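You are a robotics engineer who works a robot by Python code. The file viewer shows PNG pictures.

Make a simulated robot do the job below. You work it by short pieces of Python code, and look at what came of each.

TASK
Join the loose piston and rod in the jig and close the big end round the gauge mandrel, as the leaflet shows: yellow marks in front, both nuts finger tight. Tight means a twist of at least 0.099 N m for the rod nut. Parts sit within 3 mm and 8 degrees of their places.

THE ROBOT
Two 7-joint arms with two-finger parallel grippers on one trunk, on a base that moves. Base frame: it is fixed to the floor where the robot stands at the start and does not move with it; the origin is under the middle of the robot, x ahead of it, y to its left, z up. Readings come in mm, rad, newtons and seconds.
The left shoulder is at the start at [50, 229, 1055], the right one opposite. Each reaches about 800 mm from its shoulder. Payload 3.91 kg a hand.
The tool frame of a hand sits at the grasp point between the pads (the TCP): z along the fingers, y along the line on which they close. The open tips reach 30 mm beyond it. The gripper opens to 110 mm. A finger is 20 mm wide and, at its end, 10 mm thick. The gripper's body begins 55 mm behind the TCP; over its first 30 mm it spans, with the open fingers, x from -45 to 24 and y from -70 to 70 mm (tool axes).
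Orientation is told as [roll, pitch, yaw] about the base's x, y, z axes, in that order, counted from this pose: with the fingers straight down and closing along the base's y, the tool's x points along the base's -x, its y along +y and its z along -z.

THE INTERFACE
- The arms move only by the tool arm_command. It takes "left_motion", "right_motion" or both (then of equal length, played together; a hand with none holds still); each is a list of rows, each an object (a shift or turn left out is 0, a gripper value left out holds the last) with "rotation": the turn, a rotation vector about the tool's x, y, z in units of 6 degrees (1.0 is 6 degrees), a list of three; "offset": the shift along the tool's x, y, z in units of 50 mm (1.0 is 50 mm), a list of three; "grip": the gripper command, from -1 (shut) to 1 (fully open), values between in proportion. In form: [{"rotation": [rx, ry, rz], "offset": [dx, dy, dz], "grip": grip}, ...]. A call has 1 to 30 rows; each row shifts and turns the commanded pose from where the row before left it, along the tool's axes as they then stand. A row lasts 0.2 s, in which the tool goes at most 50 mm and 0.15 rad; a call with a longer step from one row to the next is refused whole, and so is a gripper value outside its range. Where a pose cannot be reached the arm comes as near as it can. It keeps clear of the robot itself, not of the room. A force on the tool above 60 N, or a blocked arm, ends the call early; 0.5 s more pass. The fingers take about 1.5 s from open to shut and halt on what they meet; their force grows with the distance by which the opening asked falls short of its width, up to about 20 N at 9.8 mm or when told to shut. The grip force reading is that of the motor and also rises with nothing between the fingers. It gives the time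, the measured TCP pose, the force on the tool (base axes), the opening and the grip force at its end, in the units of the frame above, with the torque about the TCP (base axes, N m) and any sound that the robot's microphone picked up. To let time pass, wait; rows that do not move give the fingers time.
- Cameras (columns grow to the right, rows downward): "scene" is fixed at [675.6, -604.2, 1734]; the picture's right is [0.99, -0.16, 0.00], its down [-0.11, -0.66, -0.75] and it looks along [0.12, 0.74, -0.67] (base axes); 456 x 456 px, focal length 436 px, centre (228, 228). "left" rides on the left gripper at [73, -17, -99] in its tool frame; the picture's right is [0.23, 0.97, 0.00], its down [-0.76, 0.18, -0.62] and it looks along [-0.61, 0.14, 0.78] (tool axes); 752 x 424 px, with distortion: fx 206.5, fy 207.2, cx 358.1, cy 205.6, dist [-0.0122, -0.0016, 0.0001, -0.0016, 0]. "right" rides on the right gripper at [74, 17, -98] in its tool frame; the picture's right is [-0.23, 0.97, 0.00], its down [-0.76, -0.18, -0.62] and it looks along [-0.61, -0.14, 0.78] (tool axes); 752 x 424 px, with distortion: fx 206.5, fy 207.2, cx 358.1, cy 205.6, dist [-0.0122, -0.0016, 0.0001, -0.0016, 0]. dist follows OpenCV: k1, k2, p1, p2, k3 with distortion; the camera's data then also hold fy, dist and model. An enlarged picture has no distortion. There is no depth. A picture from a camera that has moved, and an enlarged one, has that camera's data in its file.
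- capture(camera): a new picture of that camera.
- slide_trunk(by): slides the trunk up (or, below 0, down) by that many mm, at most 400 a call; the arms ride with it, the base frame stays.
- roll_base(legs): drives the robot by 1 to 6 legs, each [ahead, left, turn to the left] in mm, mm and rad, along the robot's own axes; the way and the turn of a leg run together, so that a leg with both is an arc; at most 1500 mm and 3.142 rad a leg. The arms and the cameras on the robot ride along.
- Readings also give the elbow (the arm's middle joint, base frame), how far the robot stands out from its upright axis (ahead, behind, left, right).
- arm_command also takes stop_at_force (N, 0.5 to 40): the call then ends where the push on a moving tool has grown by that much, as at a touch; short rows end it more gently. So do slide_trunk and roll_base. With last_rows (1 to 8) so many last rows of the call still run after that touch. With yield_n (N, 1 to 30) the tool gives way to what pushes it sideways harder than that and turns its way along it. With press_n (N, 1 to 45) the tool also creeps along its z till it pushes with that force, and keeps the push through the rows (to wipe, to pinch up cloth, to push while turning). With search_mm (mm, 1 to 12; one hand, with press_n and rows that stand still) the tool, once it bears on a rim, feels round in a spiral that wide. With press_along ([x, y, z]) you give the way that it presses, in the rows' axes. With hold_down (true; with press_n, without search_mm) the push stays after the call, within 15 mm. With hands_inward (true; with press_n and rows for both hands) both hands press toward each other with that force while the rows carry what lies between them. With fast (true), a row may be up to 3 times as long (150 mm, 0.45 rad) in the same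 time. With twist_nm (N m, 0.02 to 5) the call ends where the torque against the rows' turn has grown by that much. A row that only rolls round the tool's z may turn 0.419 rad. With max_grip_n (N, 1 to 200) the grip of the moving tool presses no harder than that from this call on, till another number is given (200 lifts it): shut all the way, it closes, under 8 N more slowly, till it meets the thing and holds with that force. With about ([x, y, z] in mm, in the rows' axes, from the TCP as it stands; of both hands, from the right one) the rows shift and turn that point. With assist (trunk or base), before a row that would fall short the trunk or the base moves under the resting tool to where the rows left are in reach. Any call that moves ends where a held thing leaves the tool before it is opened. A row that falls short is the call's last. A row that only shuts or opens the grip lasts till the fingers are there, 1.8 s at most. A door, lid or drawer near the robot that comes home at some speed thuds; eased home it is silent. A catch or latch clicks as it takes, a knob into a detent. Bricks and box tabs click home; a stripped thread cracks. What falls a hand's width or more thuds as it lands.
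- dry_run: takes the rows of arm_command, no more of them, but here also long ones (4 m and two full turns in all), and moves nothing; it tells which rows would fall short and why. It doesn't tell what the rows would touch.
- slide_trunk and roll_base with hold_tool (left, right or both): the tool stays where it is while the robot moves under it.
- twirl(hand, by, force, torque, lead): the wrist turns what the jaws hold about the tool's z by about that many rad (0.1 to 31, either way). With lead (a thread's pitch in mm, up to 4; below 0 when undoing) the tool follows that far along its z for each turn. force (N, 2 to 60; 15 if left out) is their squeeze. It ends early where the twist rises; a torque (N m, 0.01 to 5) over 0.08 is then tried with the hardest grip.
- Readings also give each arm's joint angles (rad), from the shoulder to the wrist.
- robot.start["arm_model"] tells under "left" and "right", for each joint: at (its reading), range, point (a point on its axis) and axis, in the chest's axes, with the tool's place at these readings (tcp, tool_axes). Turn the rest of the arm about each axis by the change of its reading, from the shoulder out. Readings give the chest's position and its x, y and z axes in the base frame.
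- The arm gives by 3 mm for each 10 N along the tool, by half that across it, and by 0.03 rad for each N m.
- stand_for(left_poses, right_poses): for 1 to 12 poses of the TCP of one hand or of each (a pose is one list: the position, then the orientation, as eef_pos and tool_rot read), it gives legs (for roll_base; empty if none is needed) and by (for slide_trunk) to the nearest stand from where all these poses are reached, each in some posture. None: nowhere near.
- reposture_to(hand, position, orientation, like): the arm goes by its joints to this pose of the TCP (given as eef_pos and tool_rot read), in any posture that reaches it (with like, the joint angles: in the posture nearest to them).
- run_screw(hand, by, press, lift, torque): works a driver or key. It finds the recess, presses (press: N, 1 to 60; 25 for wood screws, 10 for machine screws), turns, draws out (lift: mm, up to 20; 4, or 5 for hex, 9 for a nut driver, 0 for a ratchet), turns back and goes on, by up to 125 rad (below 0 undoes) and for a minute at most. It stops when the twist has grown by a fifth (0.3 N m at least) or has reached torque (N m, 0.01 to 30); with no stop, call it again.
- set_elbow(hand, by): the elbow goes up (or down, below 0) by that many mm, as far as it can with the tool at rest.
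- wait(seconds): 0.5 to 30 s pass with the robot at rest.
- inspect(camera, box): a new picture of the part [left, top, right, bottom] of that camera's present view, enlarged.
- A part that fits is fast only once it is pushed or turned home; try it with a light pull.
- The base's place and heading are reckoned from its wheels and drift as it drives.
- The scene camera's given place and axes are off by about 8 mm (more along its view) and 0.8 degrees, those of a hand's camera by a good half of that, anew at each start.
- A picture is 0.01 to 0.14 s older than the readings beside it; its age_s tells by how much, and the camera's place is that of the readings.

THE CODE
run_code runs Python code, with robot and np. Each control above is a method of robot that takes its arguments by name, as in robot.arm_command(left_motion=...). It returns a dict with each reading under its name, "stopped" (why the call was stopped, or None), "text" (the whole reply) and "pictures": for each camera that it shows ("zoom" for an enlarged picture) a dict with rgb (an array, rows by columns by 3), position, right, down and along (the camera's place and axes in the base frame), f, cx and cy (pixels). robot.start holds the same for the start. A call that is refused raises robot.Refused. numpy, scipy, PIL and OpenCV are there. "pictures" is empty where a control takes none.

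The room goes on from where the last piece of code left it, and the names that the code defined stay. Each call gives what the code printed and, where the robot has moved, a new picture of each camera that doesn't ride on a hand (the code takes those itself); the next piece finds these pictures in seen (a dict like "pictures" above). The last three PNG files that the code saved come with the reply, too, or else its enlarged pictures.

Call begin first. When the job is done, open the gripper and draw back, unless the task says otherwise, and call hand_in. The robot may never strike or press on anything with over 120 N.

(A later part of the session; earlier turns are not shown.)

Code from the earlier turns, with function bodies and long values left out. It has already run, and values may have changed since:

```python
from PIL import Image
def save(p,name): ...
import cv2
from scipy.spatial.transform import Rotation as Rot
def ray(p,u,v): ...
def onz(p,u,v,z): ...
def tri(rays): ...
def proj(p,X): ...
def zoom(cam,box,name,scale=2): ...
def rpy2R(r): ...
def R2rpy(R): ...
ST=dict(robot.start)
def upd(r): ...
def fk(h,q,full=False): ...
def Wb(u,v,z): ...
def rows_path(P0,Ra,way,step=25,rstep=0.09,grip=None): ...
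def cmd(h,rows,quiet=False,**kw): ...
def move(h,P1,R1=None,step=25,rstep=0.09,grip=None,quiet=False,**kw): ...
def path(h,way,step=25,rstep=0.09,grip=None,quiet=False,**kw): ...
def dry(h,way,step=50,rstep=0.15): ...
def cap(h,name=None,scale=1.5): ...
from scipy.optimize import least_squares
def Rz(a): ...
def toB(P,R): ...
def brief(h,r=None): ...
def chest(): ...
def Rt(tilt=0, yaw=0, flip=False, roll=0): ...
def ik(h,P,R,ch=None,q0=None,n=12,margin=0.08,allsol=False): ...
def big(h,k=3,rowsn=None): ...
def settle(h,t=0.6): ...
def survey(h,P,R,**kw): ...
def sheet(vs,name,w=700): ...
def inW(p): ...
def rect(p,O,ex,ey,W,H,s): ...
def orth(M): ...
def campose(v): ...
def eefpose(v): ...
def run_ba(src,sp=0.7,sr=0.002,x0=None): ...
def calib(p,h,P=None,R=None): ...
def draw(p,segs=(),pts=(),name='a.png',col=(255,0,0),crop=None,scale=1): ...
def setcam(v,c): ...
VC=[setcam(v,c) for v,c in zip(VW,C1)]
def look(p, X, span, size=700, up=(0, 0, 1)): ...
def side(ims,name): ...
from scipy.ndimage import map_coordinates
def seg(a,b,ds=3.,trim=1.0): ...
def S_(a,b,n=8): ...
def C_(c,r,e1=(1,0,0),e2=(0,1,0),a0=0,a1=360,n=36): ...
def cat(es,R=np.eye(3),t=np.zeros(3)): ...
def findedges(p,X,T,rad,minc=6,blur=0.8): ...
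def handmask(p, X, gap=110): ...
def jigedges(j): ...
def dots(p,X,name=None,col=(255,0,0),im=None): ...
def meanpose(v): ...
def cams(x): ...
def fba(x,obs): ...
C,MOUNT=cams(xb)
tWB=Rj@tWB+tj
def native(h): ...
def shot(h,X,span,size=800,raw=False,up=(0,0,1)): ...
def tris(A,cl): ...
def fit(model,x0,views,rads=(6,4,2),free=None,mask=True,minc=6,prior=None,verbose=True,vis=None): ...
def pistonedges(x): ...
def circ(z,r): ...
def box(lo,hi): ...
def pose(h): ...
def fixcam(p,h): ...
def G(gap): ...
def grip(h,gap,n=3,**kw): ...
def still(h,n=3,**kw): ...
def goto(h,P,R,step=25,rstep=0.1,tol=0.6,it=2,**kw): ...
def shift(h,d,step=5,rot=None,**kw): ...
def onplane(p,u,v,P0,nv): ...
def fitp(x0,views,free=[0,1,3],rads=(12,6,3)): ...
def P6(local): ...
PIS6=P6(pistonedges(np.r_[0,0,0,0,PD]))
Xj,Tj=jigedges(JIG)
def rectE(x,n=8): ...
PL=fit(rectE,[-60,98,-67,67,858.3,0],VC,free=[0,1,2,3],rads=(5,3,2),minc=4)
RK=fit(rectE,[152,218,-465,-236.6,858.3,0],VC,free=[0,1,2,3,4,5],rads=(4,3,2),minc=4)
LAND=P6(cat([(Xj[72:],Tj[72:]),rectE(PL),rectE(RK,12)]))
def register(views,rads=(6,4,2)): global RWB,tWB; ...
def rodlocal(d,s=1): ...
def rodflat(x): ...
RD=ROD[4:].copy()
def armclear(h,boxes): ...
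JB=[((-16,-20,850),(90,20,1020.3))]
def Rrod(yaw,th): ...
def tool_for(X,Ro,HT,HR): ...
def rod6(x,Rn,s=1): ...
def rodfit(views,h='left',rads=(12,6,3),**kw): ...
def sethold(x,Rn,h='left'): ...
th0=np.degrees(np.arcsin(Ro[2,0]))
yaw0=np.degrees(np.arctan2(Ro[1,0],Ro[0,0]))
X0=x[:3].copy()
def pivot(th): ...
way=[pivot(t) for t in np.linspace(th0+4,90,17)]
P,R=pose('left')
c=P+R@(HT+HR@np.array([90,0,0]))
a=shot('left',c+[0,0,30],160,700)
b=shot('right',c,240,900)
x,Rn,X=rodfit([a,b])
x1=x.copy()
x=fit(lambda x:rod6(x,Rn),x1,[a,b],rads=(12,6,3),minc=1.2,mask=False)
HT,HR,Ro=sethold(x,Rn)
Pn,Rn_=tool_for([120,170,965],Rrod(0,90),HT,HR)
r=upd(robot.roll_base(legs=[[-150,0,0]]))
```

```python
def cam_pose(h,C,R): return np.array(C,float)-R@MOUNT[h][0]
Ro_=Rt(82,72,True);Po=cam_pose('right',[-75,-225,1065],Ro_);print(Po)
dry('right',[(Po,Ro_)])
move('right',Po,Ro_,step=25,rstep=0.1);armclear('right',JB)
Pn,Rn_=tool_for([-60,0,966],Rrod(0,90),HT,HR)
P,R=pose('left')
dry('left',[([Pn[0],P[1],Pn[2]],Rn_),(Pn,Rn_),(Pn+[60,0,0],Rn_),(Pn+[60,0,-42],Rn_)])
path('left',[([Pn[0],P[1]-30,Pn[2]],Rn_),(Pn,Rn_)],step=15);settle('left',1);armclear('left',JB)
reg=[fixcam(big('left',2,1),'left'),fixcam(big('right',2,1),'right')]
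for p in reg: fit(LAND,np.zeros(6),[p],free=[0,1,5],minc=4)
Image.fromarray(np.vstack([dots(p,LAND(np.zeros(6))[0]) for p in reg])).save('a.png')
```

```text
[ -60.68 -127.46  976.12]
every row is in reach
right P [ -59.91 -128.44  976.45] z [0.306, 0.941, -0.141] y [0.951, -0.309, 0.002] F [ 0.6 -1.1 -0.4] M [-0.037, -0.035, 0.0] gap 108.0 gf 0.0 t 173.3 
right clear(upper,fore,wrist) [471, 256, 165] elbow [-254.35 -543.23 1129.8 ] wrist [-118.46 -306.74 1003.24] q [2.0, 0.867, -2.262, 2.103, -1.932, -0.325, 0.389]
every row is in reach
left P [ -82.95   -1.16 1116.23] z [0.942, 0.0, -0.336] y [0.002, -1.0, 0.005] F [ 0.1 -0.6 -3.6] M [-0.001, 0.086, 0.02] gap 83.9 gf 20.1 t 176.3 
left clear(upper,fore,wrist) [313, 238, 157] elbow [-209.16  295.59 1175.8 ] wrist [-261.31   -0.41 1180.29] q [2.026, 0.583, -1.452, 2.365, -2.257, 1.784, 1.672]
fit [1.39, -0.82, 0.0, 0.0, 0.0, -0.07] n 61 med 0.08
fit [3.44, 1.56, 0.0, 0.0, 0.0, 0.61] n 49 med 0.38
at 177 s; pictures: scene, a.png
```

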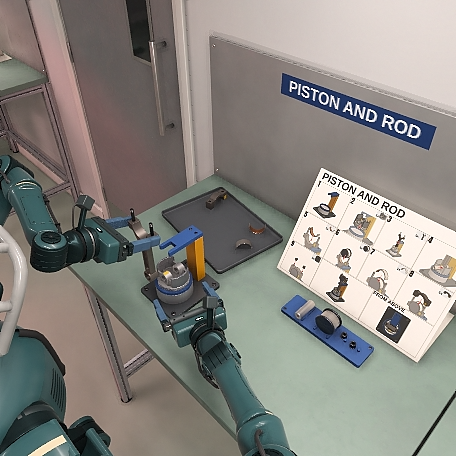

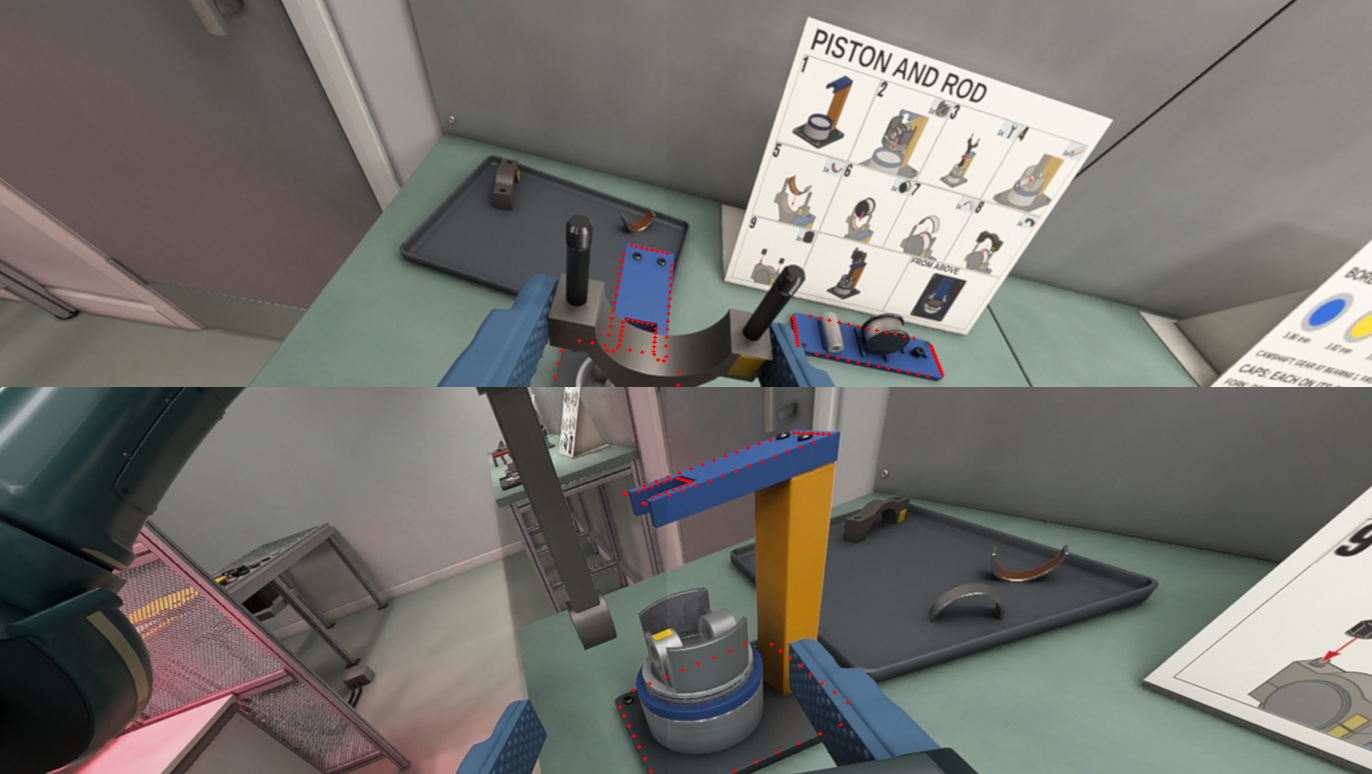

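```python
def hidden(p,X,boxes,cyls=()):
    o=p['position'];d=X-o;hid=np.zeros(len(X),bool)
    for b in boxes:
        lo,hi=np.array(b[0],float)+0.5,np.array(b[1],float)-0.5;oo,dd=o,d
        if len(b)>2: oo=b[3].T@(o-b[2]);dd=d@b[3]
        with np.errstate(all='ignore'): a=(lo-oo)/dd;c=(hi-oo)/dd
        t0=np.minimum(a,c).max(1);t1=np.maximum(a,c).min(1);hid|=(t0<t1)&(t0<1)&(t1>0)
    for r,z0,z1 in cyls:
        A_=d[:,0]**2+d[:,1]**2;B=o[0]*d[:,0]+o[1]*d[:,1];Cq=o[0]**2+o[1]**2-(r-0.5)**2;D=B*B-A_*Cq;s=np.sqrt(np.maximum(D,0))
        a=(z0+.5-o[2])/d[:,2];c=(z1-.5-o[2])/d[:,2]
        t0=np.maximum((-B-s)/A_,np.minimum(a,c));t1=np.minimum((-B+s)/A_,np.maximum(a,c));hid|=(D>0)&(t0<t1)&(t0<1)&(t1>0)
    return hid
def colE(x):
    c0,c1,cw,zb=x;es=[]
    for s in (1,-1):
        es+=[S_((c0,s*cw,880),(c0,s*cw,zb),10),S_((c1,s*cw,860),(c1,s*cw,zb),10),S_((-16,s*20,zb),(90,s*20,zb),12),S_((-16,s*20,zb),(-16,s*20,1020.3),3),S_((90,s*20,zb),(90,s*20,1020.3),3),S_((-13,s*11.7,zb),(13,s*11.7,zb),4)]
    return cat(es)
def jigboxes(x):
    c0,c1,cw,zb=x
    return [((13,-20,zb),(90,20,1020.3)),((-16,11.7,zb),(14,20,1020.3)),((-16,-20,zb),(14,-11.7,1020.3)),((c0,-cw,850),(c1,cw,zb+1))]
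COL=fit(colE,[62,90,20,1008.3],VC,rads=(6,3,2),minc=4,vis=lambda x,p:~hidden(p,colE(x)[0],jigboxes(x),[(48,850,903.3)]))
a=look(VC[10],[45,0,950],200,700);X=colE(COL)[0];b=look(VC[3],[45,0,950],200,700)
side([dots(q,X[~hidden(q,X,jigboxes(COL),[(48,850,903.3)])]) for q in (a,b)],'a.png')
```

```text
fit [62.38, 90.26, 18.89, 1008.59] n 379 med 0.37
at 177 s; pictures: a.png
```

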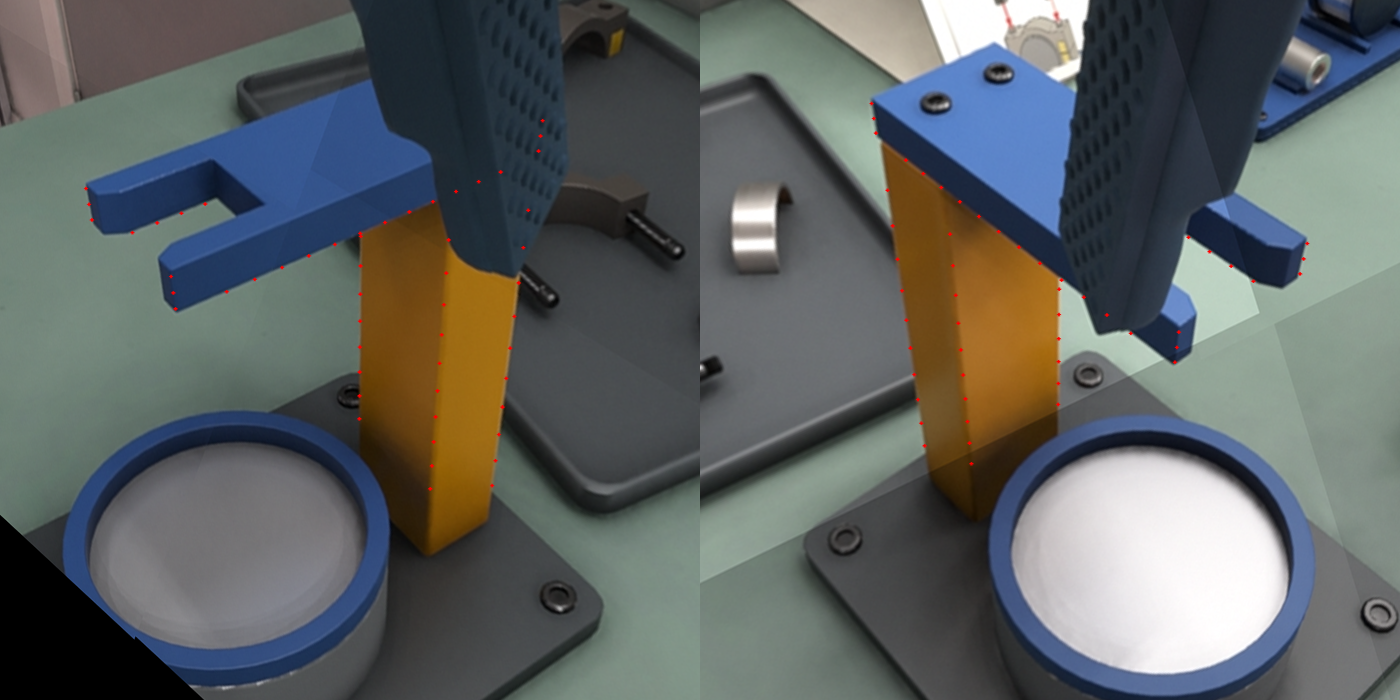

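```python
COL=np.array([62.3,90.0,19.1,1008.5])
JX,JT=cat([(Xj[72:],Tj[72:]),colE(COL),C_((0,0,903.3),48,n=48),rectE(PL),rectE(RK,12)])
CYL=[(48,850,903.3),(40.6,900,946)]
def movecam(p,x):
    q={k:v for k,v in p.items()};R=Rot.from_rotvec(np.array(x[3:])/1000).as_matrix()
    q['position']=p['position']+x[:3]
    for k in ('right','down','along'): q[k]=R@p[k]
    if 'raw' in p: q['raw']=movecam(p['raw'],x)
    return q
def handboxes(h,P=None,R=None):
    if P is None: P,R=pose(h)
    g=ST[h+'_finger_gap']/2
    return [(lo,hi,P,R) for lo,hi in [((-12,g-1,-60),(12,g+12,32)),((-12,-g-12,-60),(12,-g+1,32)),((-12,g,-60),(12,g+20,10)),((-12,-g-20,-60),(12,-g,10)),((-46,-72,-150),(26,72,-53))]]
def camfix(p,extra=(),rads=(14,7,3),sp=1.5,sr=2.0,minc=2,verbose=True):
    x=np.zeros(6);bx=jigboxes(COL)+list(extra)+handboxes('left')+handboxes('right')
    for rad in rads:
        q=movecam(p,x);ok,uv,nn=findedges(q,JX,JT,rad,minc);ok&=~hidden(q,JX,bx,CYL)
        px=p['f']/np.linalg.norm(JX[ok]-p['position'],axis=1)*0.3
        def f(y): return np.r_[((proj(movecam(p,y),JX[ok])-uv[ok])*nn[ok]).sum(1)/px,y[:3]/sp,y[3:]/sr]
        o=least_squares(f,x,loss='cauchy',f_scale=max(1,rad/4));x=o.x
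    q=movecam(p,x);q['dx']=x;q['used']=ok
    eff=x[:3]+np.cross(x[3:]/1000,np.array([0,0,1000.])-p['position'])
    if verbose: print('camfix',p.get('hand'),np.round(x,2).tolist(),'at jig',np.round(eff,2).tolist(),'n',ok.sum(),'med mm',round(float(np.median(np.abs(o.fun[:-6])))*0.3,2))
    q['eff']=eff
    return q
def rodboxes(X,Ro): return [(lo,hi,X,Ro) for lo,hi in [((-15,-15,-11),(15,15,11)),((10,-11,-7.6),(103,11,7.6)),((103,-22,-11),(123,22,11)),((120,24,-11),(148.3,42.2,11)),((120,-42.2,-11),(148.3,-24,11)),((148,29,-5),(182,39,5)),((148,-39,-5),(182,-29,5))]]
P,R=pose('left');rb=rodboxes(P+R@HT,R@HR)
a=camfix(shot('left',[0,0,1020],260,1000),rb);b=camfix(shot('right',[0,0,955],240,1100),rb)
x,Rn,X=rodfit([a,b]);print(X)
xp=fit(PIS6,[0.7,0.3,895.3,0,0,0.4],[b],free=[0,1,2,5],minc=2.5,rads=(8,5,3))
dots(b,np.vstack([rod6(x,Rn)[0],PIS6(xp)[0]]),'b.png',im=dots(b,JX[b['used']],None,(0,255,0)))
dots(a,rod6(x,Rn)[0],'a.png',im=dots(a,JX[a['used']],None,(0,255,0)))
```

```text
camfix left [-0.83, 0.73, -0.81, -0.86, 0.7, 1.4] at jig [-0.96, 0.76, -0.89] n 29 med mm 0.09
camfix right [-1.9, 2.03, -0.6, -0.42, 0.7, 0.16] at jig [-1.98, 2.01, -0.75] n 75 med mm 0.07
fit [-61.9, 0.43, 966.45, 0.46, 0.46, 1.15] n 26 med 0.35
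[-60.04  -0.19 966.93]
fit [0.44, 0.34, 895.05, 0.0, 0.0, 1.02] n 38 med 0.23
at 177 s; pictures: b.png, a.png
```

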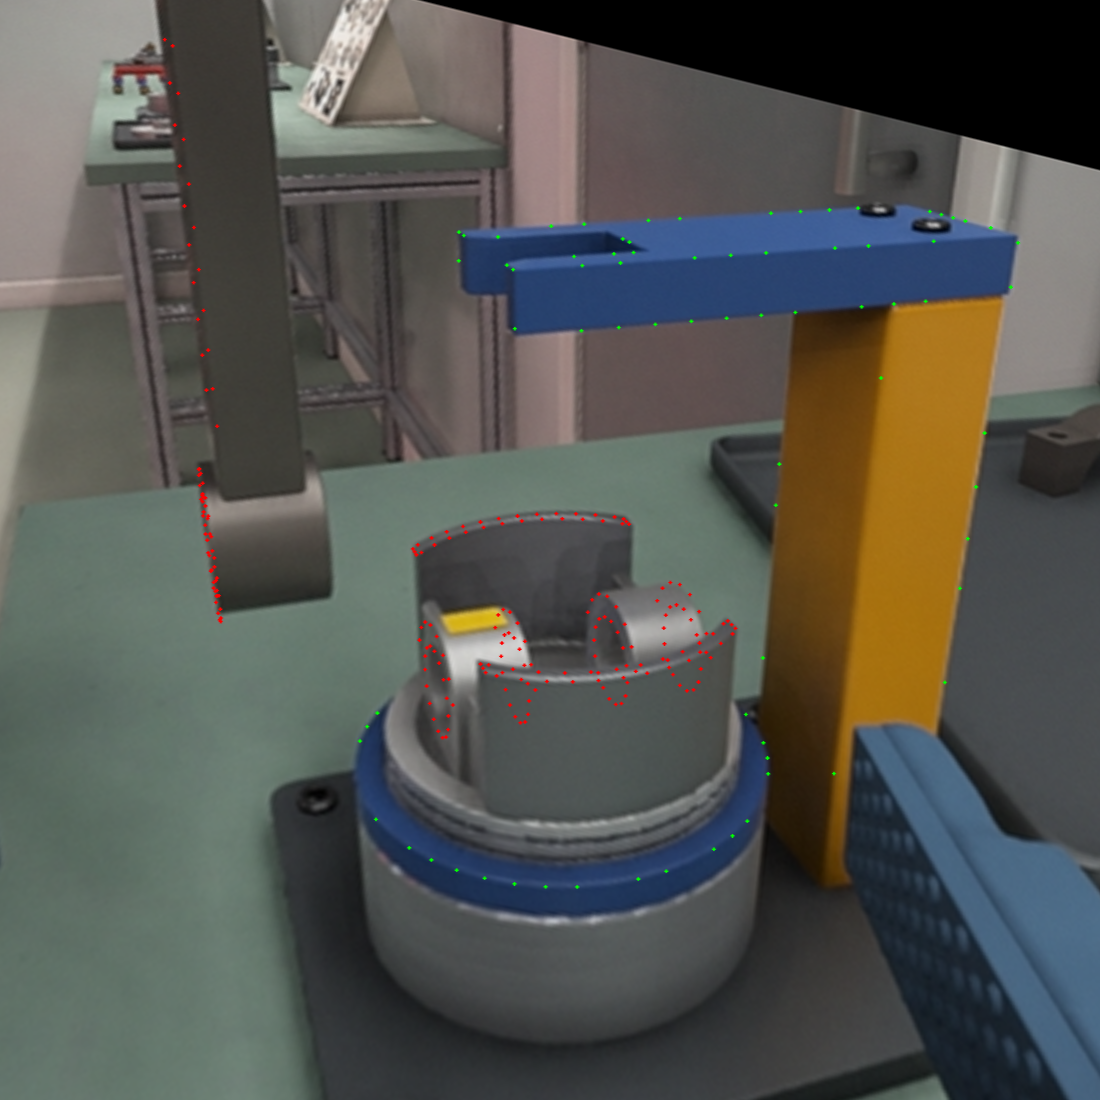

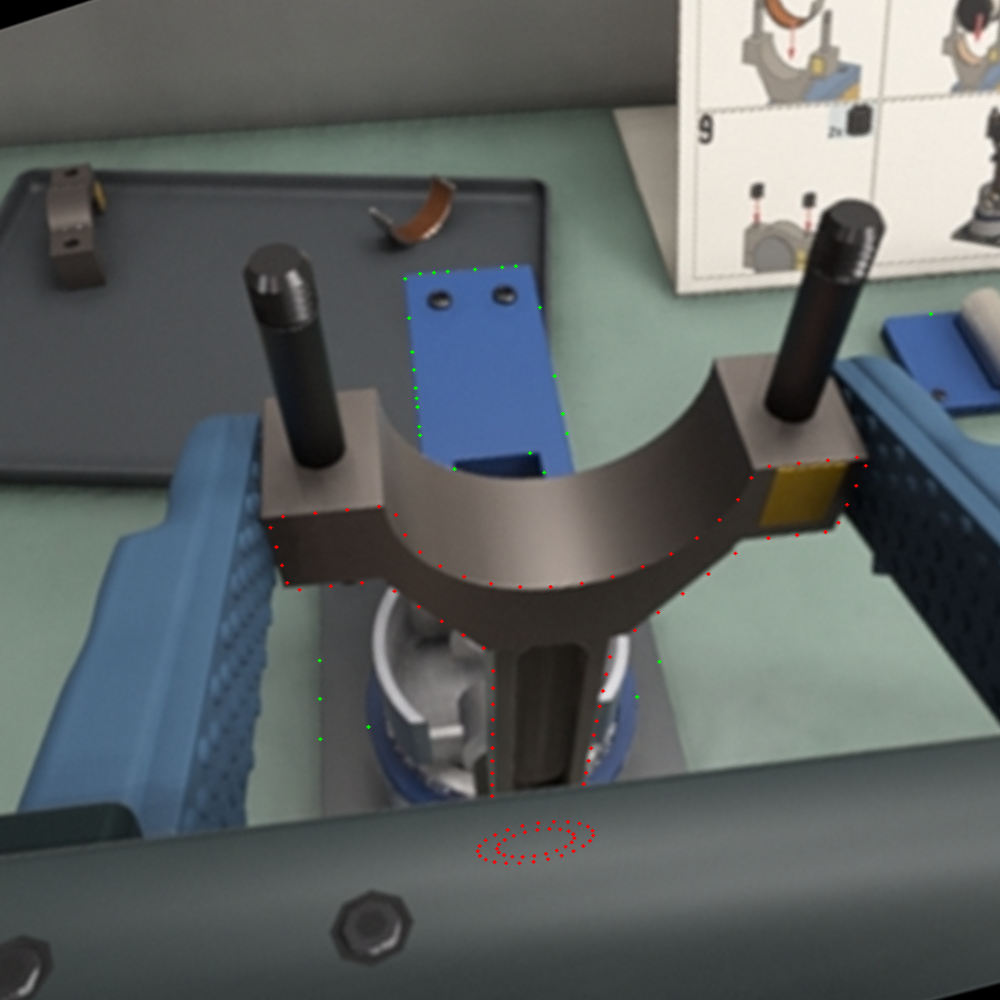

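```python
def findedges(p,X,T,rad,minc=6,blur=None):
    if blur is None: blur=0.8 if 'raw' not in p else float(np.clip(0.8*p['f']/p['raw']['f'],0.8,2.0))
    key=(id(p['rgb']),blur)
    if _BL.get('k')!=key and key not in _BL:
        if len(_BL)>30: _BL.clear()
        _BL[key]=(p['rgb'],cv2.GaussianBlur(p['rgb'].astype(np.float32),(0,0),blur))
    im=_BL[key][1];uv=proj(p,X);t=proj(p,X+0.1*T)-uv;t/=np.linalg.norm(t,axis=1,keepdims=True)+1e-12;n=np.c_[-t[:,1],t[:,0]]
    s=np.arange(-rad-1,rad+1.01,0.5);prof=0
    for o in (-2,0,2):
        Q=uv[:,None]+n[:,None]*s[None,:,None]+t[:,None]*o
        prof=prof+np.stack([map_coordinates(im[...,c],[Q[...,1],Q[...,0]],order=1) for c in range(3)],-1)/3
    g=np.linalg.norm(prof[:,3:]-prof[:,:-3],axis=-1)/1.5;sm=(s[3:]+s[:-3])/2
    lm=np.zeros_like(g,bool);lm[:,1:-1]=(g[:,1:-1]>=g[:,:-2])&(g[:,1:-1]>=g[:,2:])
    w=np.sqrt(g)*np.exp(-0.5*(sm/rad)**2)*lm;k=np.clip(np.argmax(w,1),1,len(sm)-2);i=np.arange(len(X))
    a,b,c=g[i,k-1],g[i,k],g[i,k+1];den=a-2*b+c
    off=sm[k]+np.clip(np.where(den<-1e-6,0.25*(a-c)/np.where(den<-1e-6,den,-1),0),-.5,.5)
    H,W=im.shape[:2]
    ok=(b>minc)&lm[i,k]&(uv[:,0]>rad+3)&(uv[:,0]<W-rad-3)&(uv[:,1]>rad+3)&(uv[:,1]<H-rad-3)&((X-p['position'])@p['along']>20)&(prof.sum(-1).min(1)>3)
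    return ok,uv+n*off[:,None],n
_BL={}
tWB=tWB+np.array([-1.4,1.3,-0.4])
RODL=cat([rodlocal(RD,1),rodlocal(RD,-1)]+[S_((148.3,y,-11),(148.3,y,11),5) for y in (-42.15,-25.28,25.28,42.15)])
UP=Rrod(0,90)
def rodU(x):
    R=Rot.from_rotvec(np.radians(x[3:6])).as_matrix()@UP;return RODL[0]@R.T+x[:3],RODL[1]@R.T
def rodvis(x,p,extra=()):
    R=Rot.from_rotvec(np.radians(x[3:6])).as_matrix()@UP;X=rodU(x)[0]
    bx=[(lo,hi,x[:3],R) for lo,hi in [((-10.6,-10.6,-11),(10.6,10.6,11)),((-14,-5,-11),(14,5,11)),((-5,-14,-11),(5,14,11)),((10,-11,-7.6),(103,11,7.6)),((103,-11,-11),(123,11,11)),((112,-17,-11),(123,17,11)),((120,15,-11),(130,22,11)),((120,-22,-11),(130,-15,11)),((130.2,25.3,-11),(148.3,42.2,11)),((130.2,-42.2,-11),(148.3,-25.3,11)),((148,29.5,-4.5),(182,38.5,4.5)),((148,-38.5,-4.5),(182,-29.5,4.5))]]
    return ~hidden(p,X,bx+jigboxes(COL)+handboxes('left')+handboxes('right')+list(extra),[(40.6,900,940)])
def rodmeas(x0,views,rads=(10,5,3),show=True,**kw):
    x=fit(rodU,x0,views,rads=rads,minc=1.2,mask=False,vis=rodvis,**kw)
    R=Rot.from_rotvec(np.radians(x[3:6])).as_matrix()@UP
    print('  small',x[:3],'at fork',x[:3]+R[:,0]*(1014-x[2]),'big',x[:3]+R[:,0]*148.3)
    if show: side([cv2.resize(dots(p,rodU(x)[0][rodvis(x,p)]),(800,800),interpolation=cv2.INTER_AREA) for p in views],'a.png')
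    return x
a=camfix(a,rb);b=camfix(b,rb)
xr=rodmeas([-61.9,0.4,966.4,0,0.5,0.5],[a,b])
```

```text
camfix left [0.11, 0.6, 0.19, -2.03, 0.51, -0.8] at jig [-0.02, 0.03, 0.15] n 72 med mm 0.11
camfix right [0.06, 0.09, 0.13, -0.54, 0.25, 0.33] at jig [-0.03, 0.08, -0.01] n 133 med mm 0.11
fit [-62.27, -0.82, 968.13, -0.42, -0.04, 0.0] n 153 med 0.89
  small [-62.27  -0.82 968.13] at fork [ -62.3    -0.49 1014.  ] big [ -62.37    0.26 1116.43]
at 177 s; pictures: a.png
```

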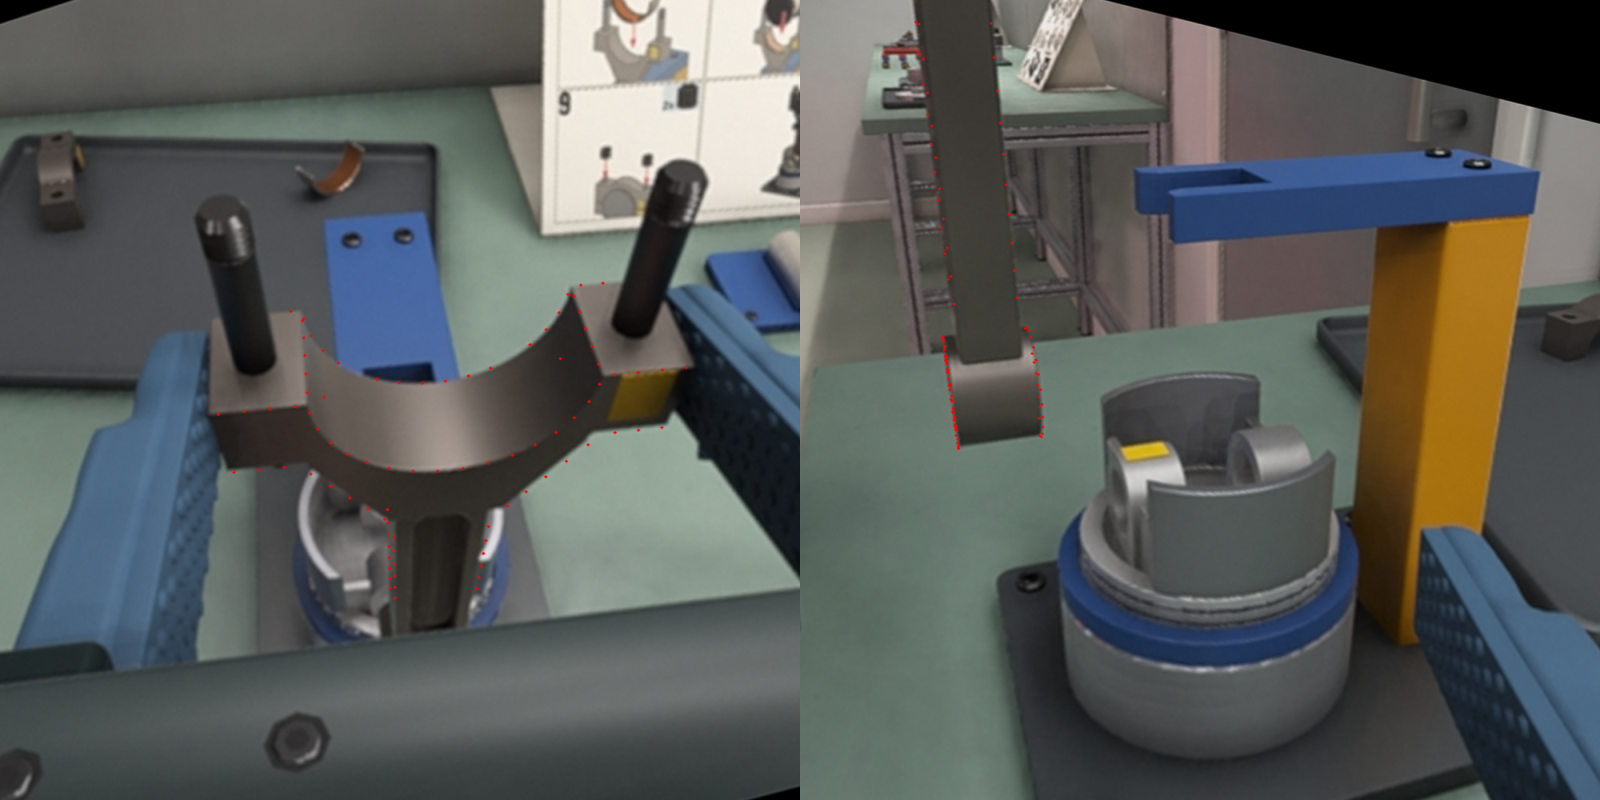

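```python
shift('left',[32,0.4,-4],step=8);settle('left',1)
def views2(zl=1040,zr=960):
    P,R=pose('left');rb=rodboxes(P+R@HT,R@HR)
    return camfix(shot('left',[0,0,zl],240,1000),rb),camfix(shot('right',[0,0,zr],220,1100),rb)
a,b=views2()
xr=rodmeas(xr+[32,0.4,-4,0,0,0],[a,b],show=False)
def rodD(x):
    d=x[6:];t=d[1]/2
    L=cat([rodlocal(d,1),rodlocal(d,-1)]+[S_((d[0],y,-t),(d[0],y,t),5) for y in (-d[5],-d[4],d[4],d[5])])
    R=Rot.from_rotvec(np.radians(x[3:6])).as_matrix()@UP;return L[0]@R.T+x[:3],L[1]@R.T
xd=fit(rodD,np.r_[xr,RD],[a,b],free=[0,1,2,3,4,5,7,10,12,15],rads=(6,4,3),minc=1.2,mask=False,vis=rodvis)
side([cv2.resize(dots(p,rodD(xd)[0][rodvis(xd,p)]),(900,900),interpolation=cv2.INTER_AREA) for p in (a,b)],'a.png')
```

```text
left P [ -51.04    1.55 1110.18] z [0.941, 0.001, -0.337] y [0.002, -1.0, 0.005] F [ 0.3  0.2 -4.5] M [0.036, 0.121, 0.0] gap 83.9 gf 20.2 t 178.8 
camfix left [-0.32, -0.86, 0.06, -1.49, 0.63, 2.07] at jig [-0.41, -0.93, 0.02] n 49 med mm 0.14
camfix right [-0.25, 0.65, -0.17, -0.34, 1.0, 0.37] at jig [-0.4, 0.66, -0.32] n 125 med mm 0.1
fit [-29.66, 0.08, 962.67, -0.33, -0.15, -0.2] n 135 med 0.9
  small [-29.66   0.08 962.67] at fork [ -29.79    0.38 1014.  ] big [ -30.05    0.93 1110.97]
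fit [-29.66, 0.19, 962.47, -0.25, -0.05, 0.08, 148.3, 21.98, 10.14, 15.11, 25.54, 42.15, 17.21, 102.7, 11.05, 15.01, 11.05] n 147 med 0.59
at 180 s; pictures: scene, a.png
```

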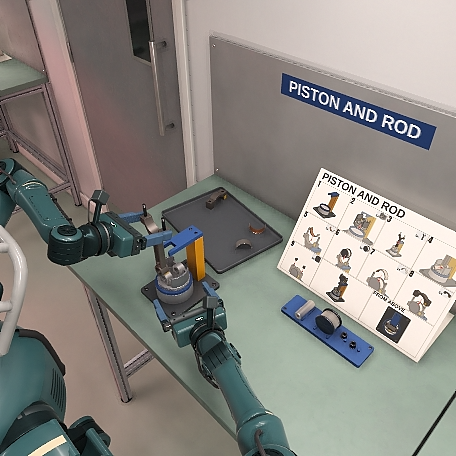

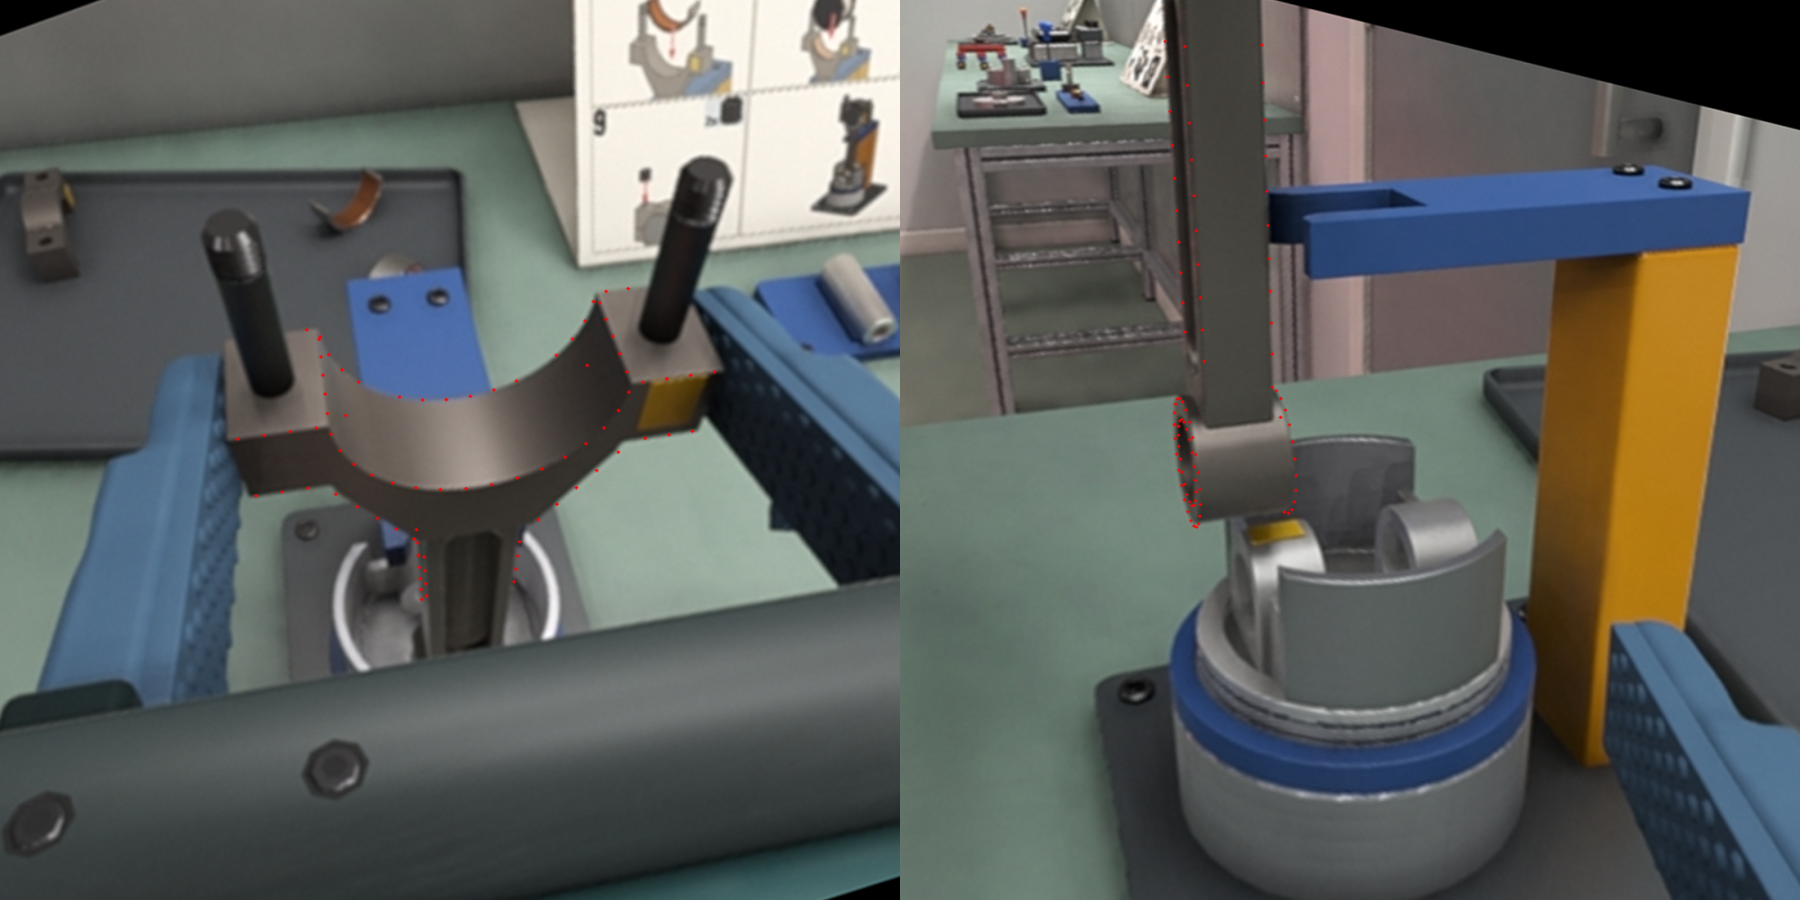

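```python
RD[4]=25.5;RD[6]=17.3
RODL=cat([rodlocal(RD,1),rodlocal(RD,-1)]+[S_((148.3,y,-11),(148.3,y,11),5) for y in (-42.15,-25.5,25.5,42.15)])
shift('left',[30.1,-0.3,-2],step=2,stop_at_force=3);still('left',4)
a,b=views2()
xr=rodmeas(xr+[30.1,-0.3,-2,0,0,0],[a,b],show=False)
xp=fit(PIS6,[0.5,0.3,895.1,0,0,0.6],[b],free=[0,1,2,5],minc=2.5,rads=(6,4,3))
side([cv2.resize(dots(p,rodU(xr)[0][rodvis(xr,p)]),(900,900),interpolation=cv2.INTER_AREA) for p in (a,b)],'a.png')
```

```text
left P [ -22.17    1.22 1108.14] z [0.942, -0.001, -0.336] y [0.001, -1.0, 0.005] F [-0.3  0.2 -3.9] M [0.01, 0.102, 0.0] gap 83.9 gf 19.8 t 183.4 
left P [ -22.03    1.05 1108.13] z [0.942, -0.001, -0.336] y [0.001, -1.0, 0.005] F [-0.3 -0.1 -5. ] M [-0.018, 0.061, 0.0] gap 83.9 gf 19.6 t 184.3 
camfix left [0.03, -0.03, -0.33, -2.61, -0.05, 1.18] at jig [0.06, -0.47, -0.27] n 47 med mm 0.1
camfix right [-0.43, 0.78, -0.08, -1.07, 0.02, 0.34] at jig [-0.5, 0.74, -0.32] n 118 med mm 0.12
fit [0.48, 1.9, 960.01, 0.3, -0.21, 0.32] n 143 med 0.64
  small [  0.48   1.9  960.01] at fork [   0.29    1.62 1014.  ] big [  -0.05    1.12 1108.3 ]
fit [-0.63, -2.03, 896.6, 0.0, 0.0, 0.62] n 62 med 0.71
at 184 s; pictures: scene, a.png
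```

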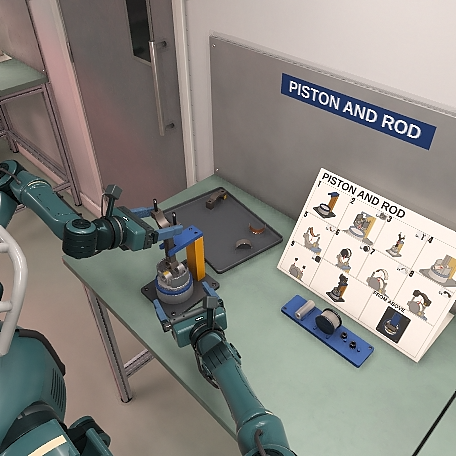

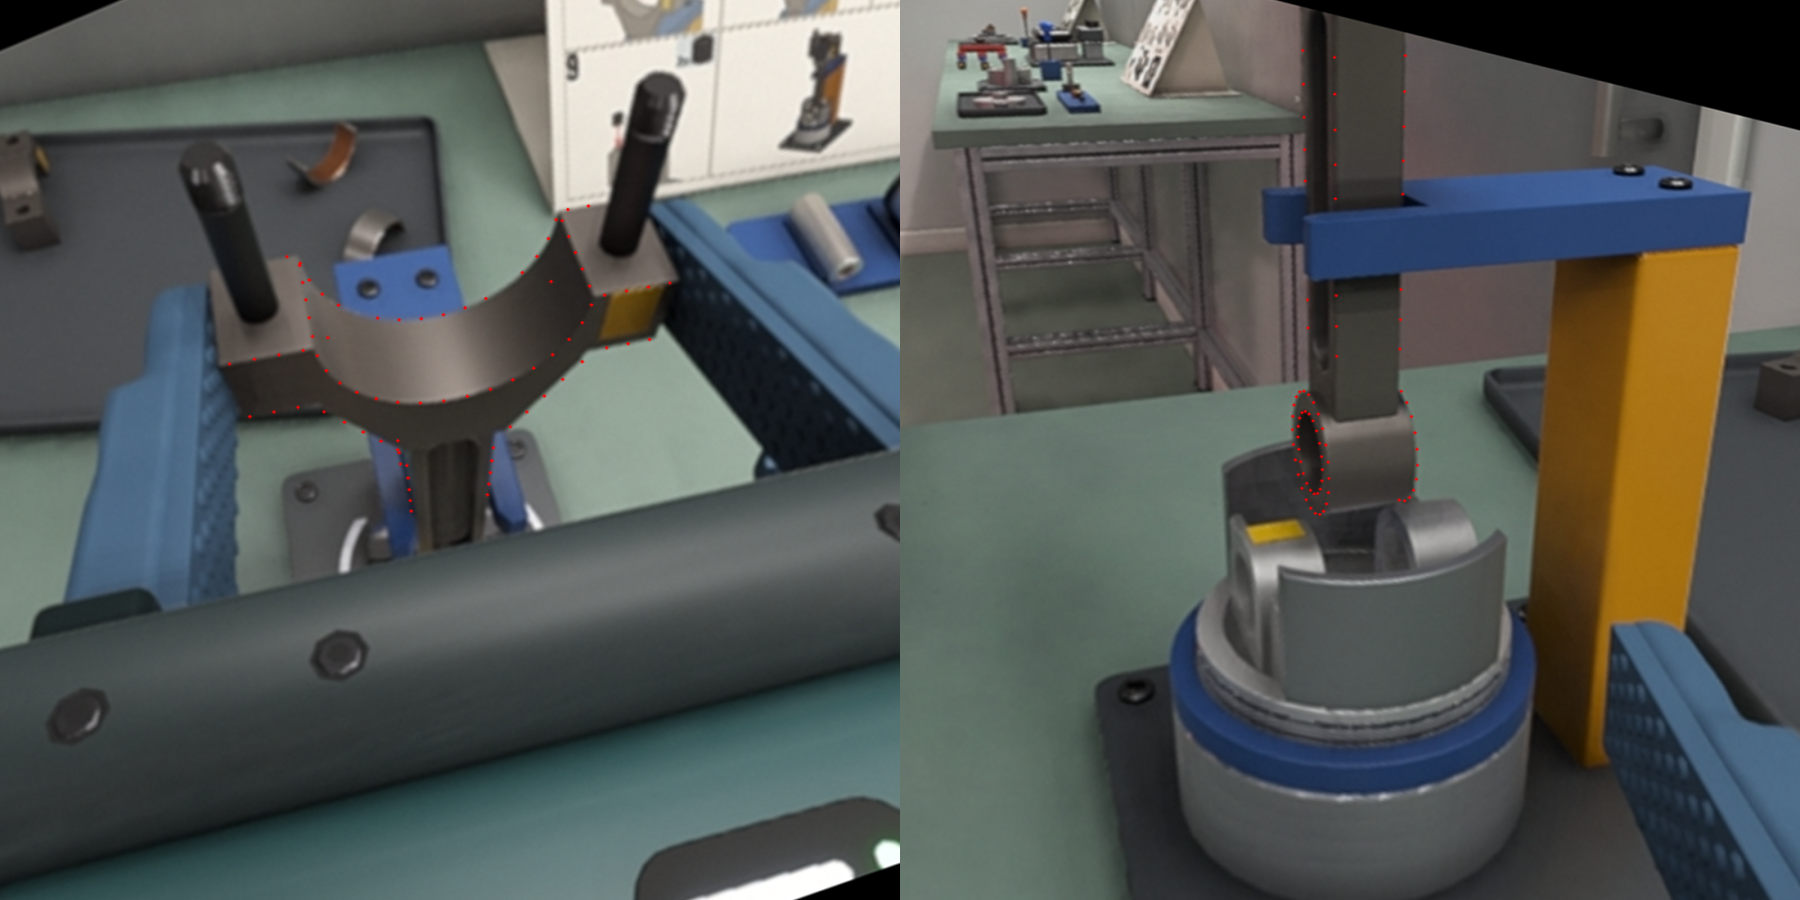

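```python
dxr=b['dx']
c=movecam(shot('right',[0,0,945],90,1000),dxr)
xr2=rodmeas(np.r_[xr[0],0.3,xr[2],0,xr[4],0],[c,b],free=[0,2,4],show=False)
xp2=fit(PIS6,[0.5,0.3,895.1,0,0,0.4],[c],free=[0,2],minc=2,rads=(10,6,4))
dots(c,rodU(xr2)[0][rodvis(xr2,c)],'a.png',im=dots(c,PIS6(xp2)[0],None,(0,255,0)))
```

```text
fit [0.14, 0.3, 960.61, 0.0, -0.29, 0.0] n 104 med 0.77
  small [  0.14   0.3  960.61] at fork [  -0.13    0.3  1014.  ] big [  -0.62    0.3  1108.91]
fit [0.4, 0.3, 895.38, 0.0, 0.0, 0.4] n 71 med 1.24
at 184 s; pictures: a.png
```

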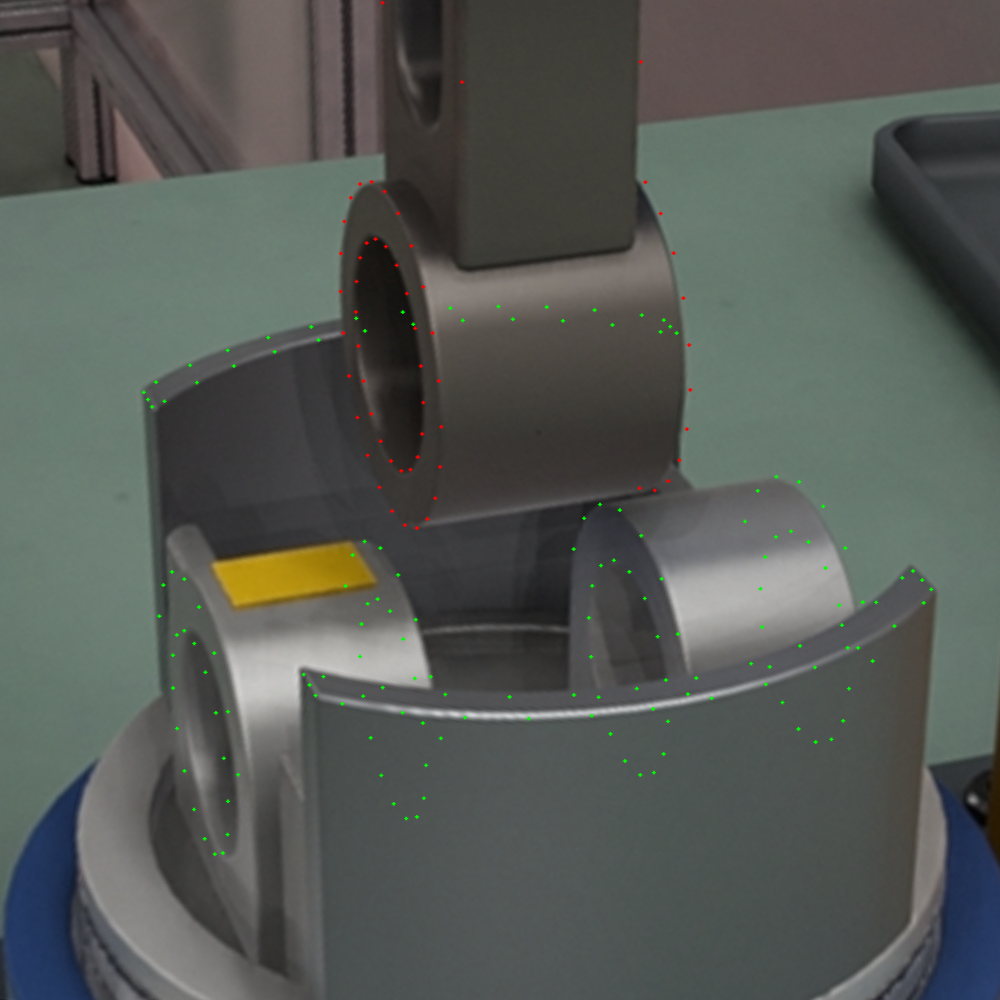

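```python
P0,_=pose('left')
shift('left',[0.3,0,-12],step=1,stop_at_force=3);still('left',3);print(pose('left')[0]-P0)
c=movecam(shot('right',[0,0,945],90,800),dxr);Image.fromarray(c['rgb']).save('a.png')
```

```text
left P [ -23.09    1.9  1103.16] z [0.942, 0.001, -0.336] y [0.003, -1.0, 0.005] F [-0.2 -1.2 -2.9] M [-0.025, 0.017, -0.04] gap 83.9 gf 20.3 t 186.5 STOP:stopped in row 9 (left hand): the force on the tool changed by as much as was asked; the commanded pose now lies on the row's line, as far along as the tool got
   | stopped in row 9 (left hand): the force on the tool changed by as much as was asked; the commanded pose now lies on the row's line, as far along as the tool got
left P [ -22.69    1.92 1103.36] z [0.941, -0.002, -0.339] y [0.0, -1.0, 0.006] F [-0.3 -0.6 -3.7] M [-0.003, 0.1, 0.0] gap 83.9 gf 19.9 t 187.4 
[-0.67  0.87 -4.76]
at 187 s; pictures: scene, a.png
```

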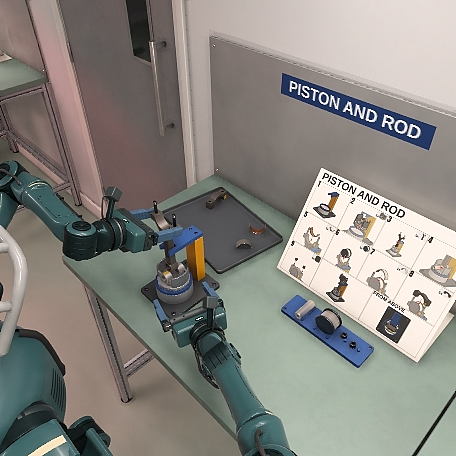

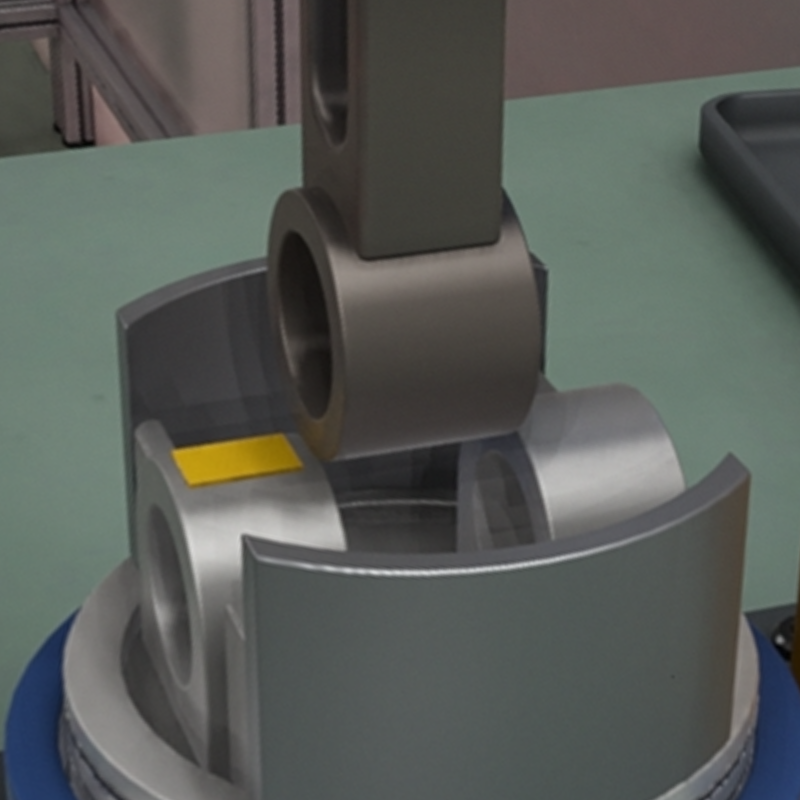

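```python
def smallend(z,name='a.png'):
    c=movecam(shot('right',[0,0,945],90,900),dxr)
    x=rodmeas(np.r_[0,0.3,z,0,-0.2,0],[c],free=[0,2],rads=(16,8,4),show=False)
    xp=fit(PIS6,[0.4,0.3,895.3,0,0,0.4],[c],free=[0,2],minc=2,rads=(10,6,4))
    dots(c,rodU(x)[0][rodvis(x,c)],name,im=dots(c,PIS6(xp)[0],None,(0,255,0)));return x,xp
x,xp=smallend(956)
shift('left',[xp[0]-x[0]+0.1,-0.6,0.5],step=1);still('left',3,quiet=True)
x,xp=smallend(956.5)
```

```text
fit [-0.64, 0.3, 955.88, 0.0, -0.2, 0.0] n 50 med 0.96
  small [ -0.64   0.3  955.88] at fork [  -0.84    0.3  1014.  ] big [  -1.16    0.3  1104.18]
fit [0.54, 0.3, 895.36, 0.0, 0.0, 0.4] n 75 med 1.62
left P [ -22.28    2.1  1103.47] z [0.941, -0.0, -0.339] y [0.002, -1.0, 0.006] F [-0.3  0.6 -3.2] M [-0.039, 0.101, 0.0] gap 83.9 gf 20.3 t 187.9 
fit [-0.41, 0.3, 955.9, 0.0, -0.2, 0.0] n 48 med 0.92
  small [ -0.41   0.3  955.9 ] at fork [  -0.61    0.3  1014.  ] big [  -0.92    0.3  1104.2 ]
fit [0.44, 0.3, 895.35, 0.0, 0.0, 0.4] n 74 med 1.43
at 189 s; pictures: scene, a.png
```

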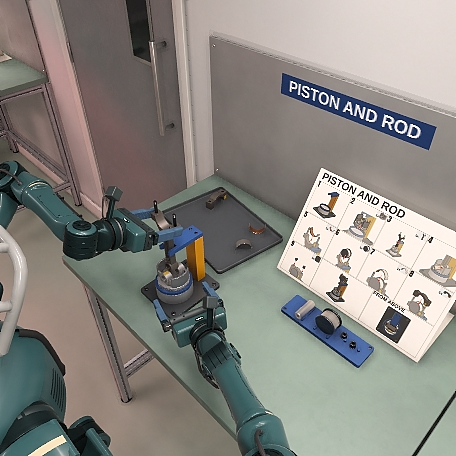

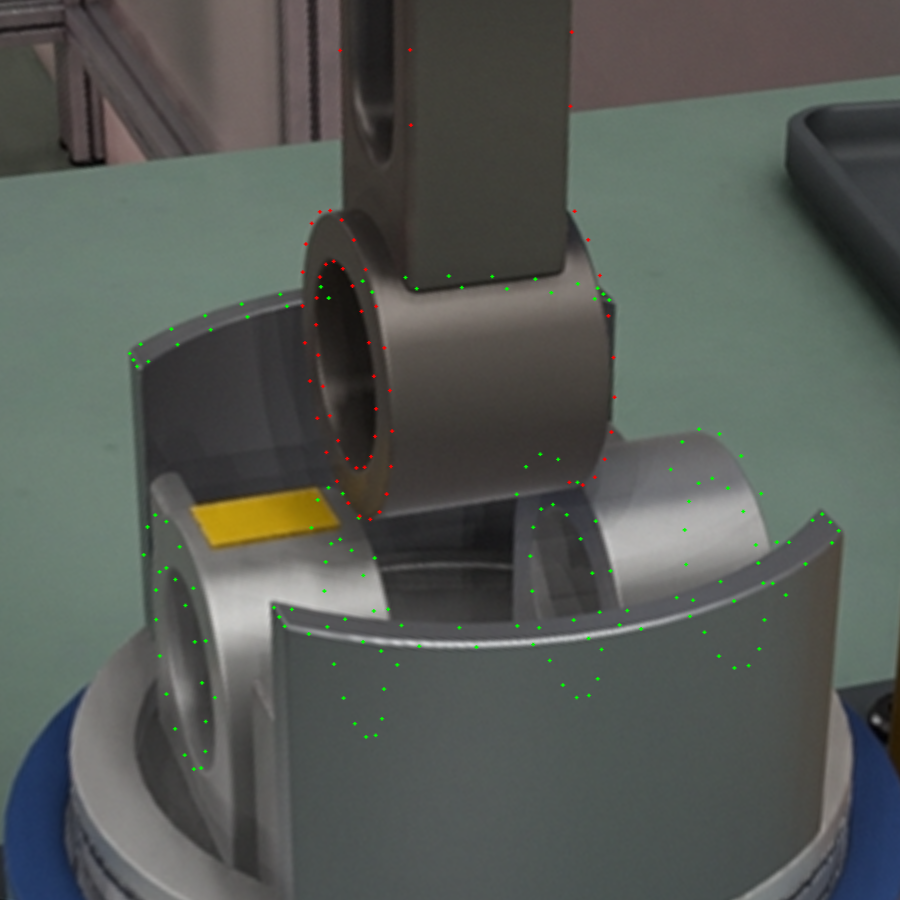

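```python
shift('left',[1.1,-0.6,1.2],step=1);still('left',3,quiet=True)
x,xp=smallend(956.5)
```

```text
left P [ -20.7     0.54 1104.23] z [0.941, -0.001, -0.339] y [0.0, -1.0, 0.004] F [ 0.6  0.5 -4.8] M [0.032, 0.063, 0.02] gap 83.9 gf 19.8 t 189.3 
fit [1.24, 0.3, 955.66, 0.0, -0.2, 0.0] n 27 med 1.88
  small [  1.24   0.3  955.66] at fork [   1.04    0.3  1014.  ] big [   0.72    0.3  1103.96]
fit [0.44, 0.3, 895.3, 0.0, 0.0, 0.4] n 72 med 1.59
at 190 s; pictures: scene, a.png
```

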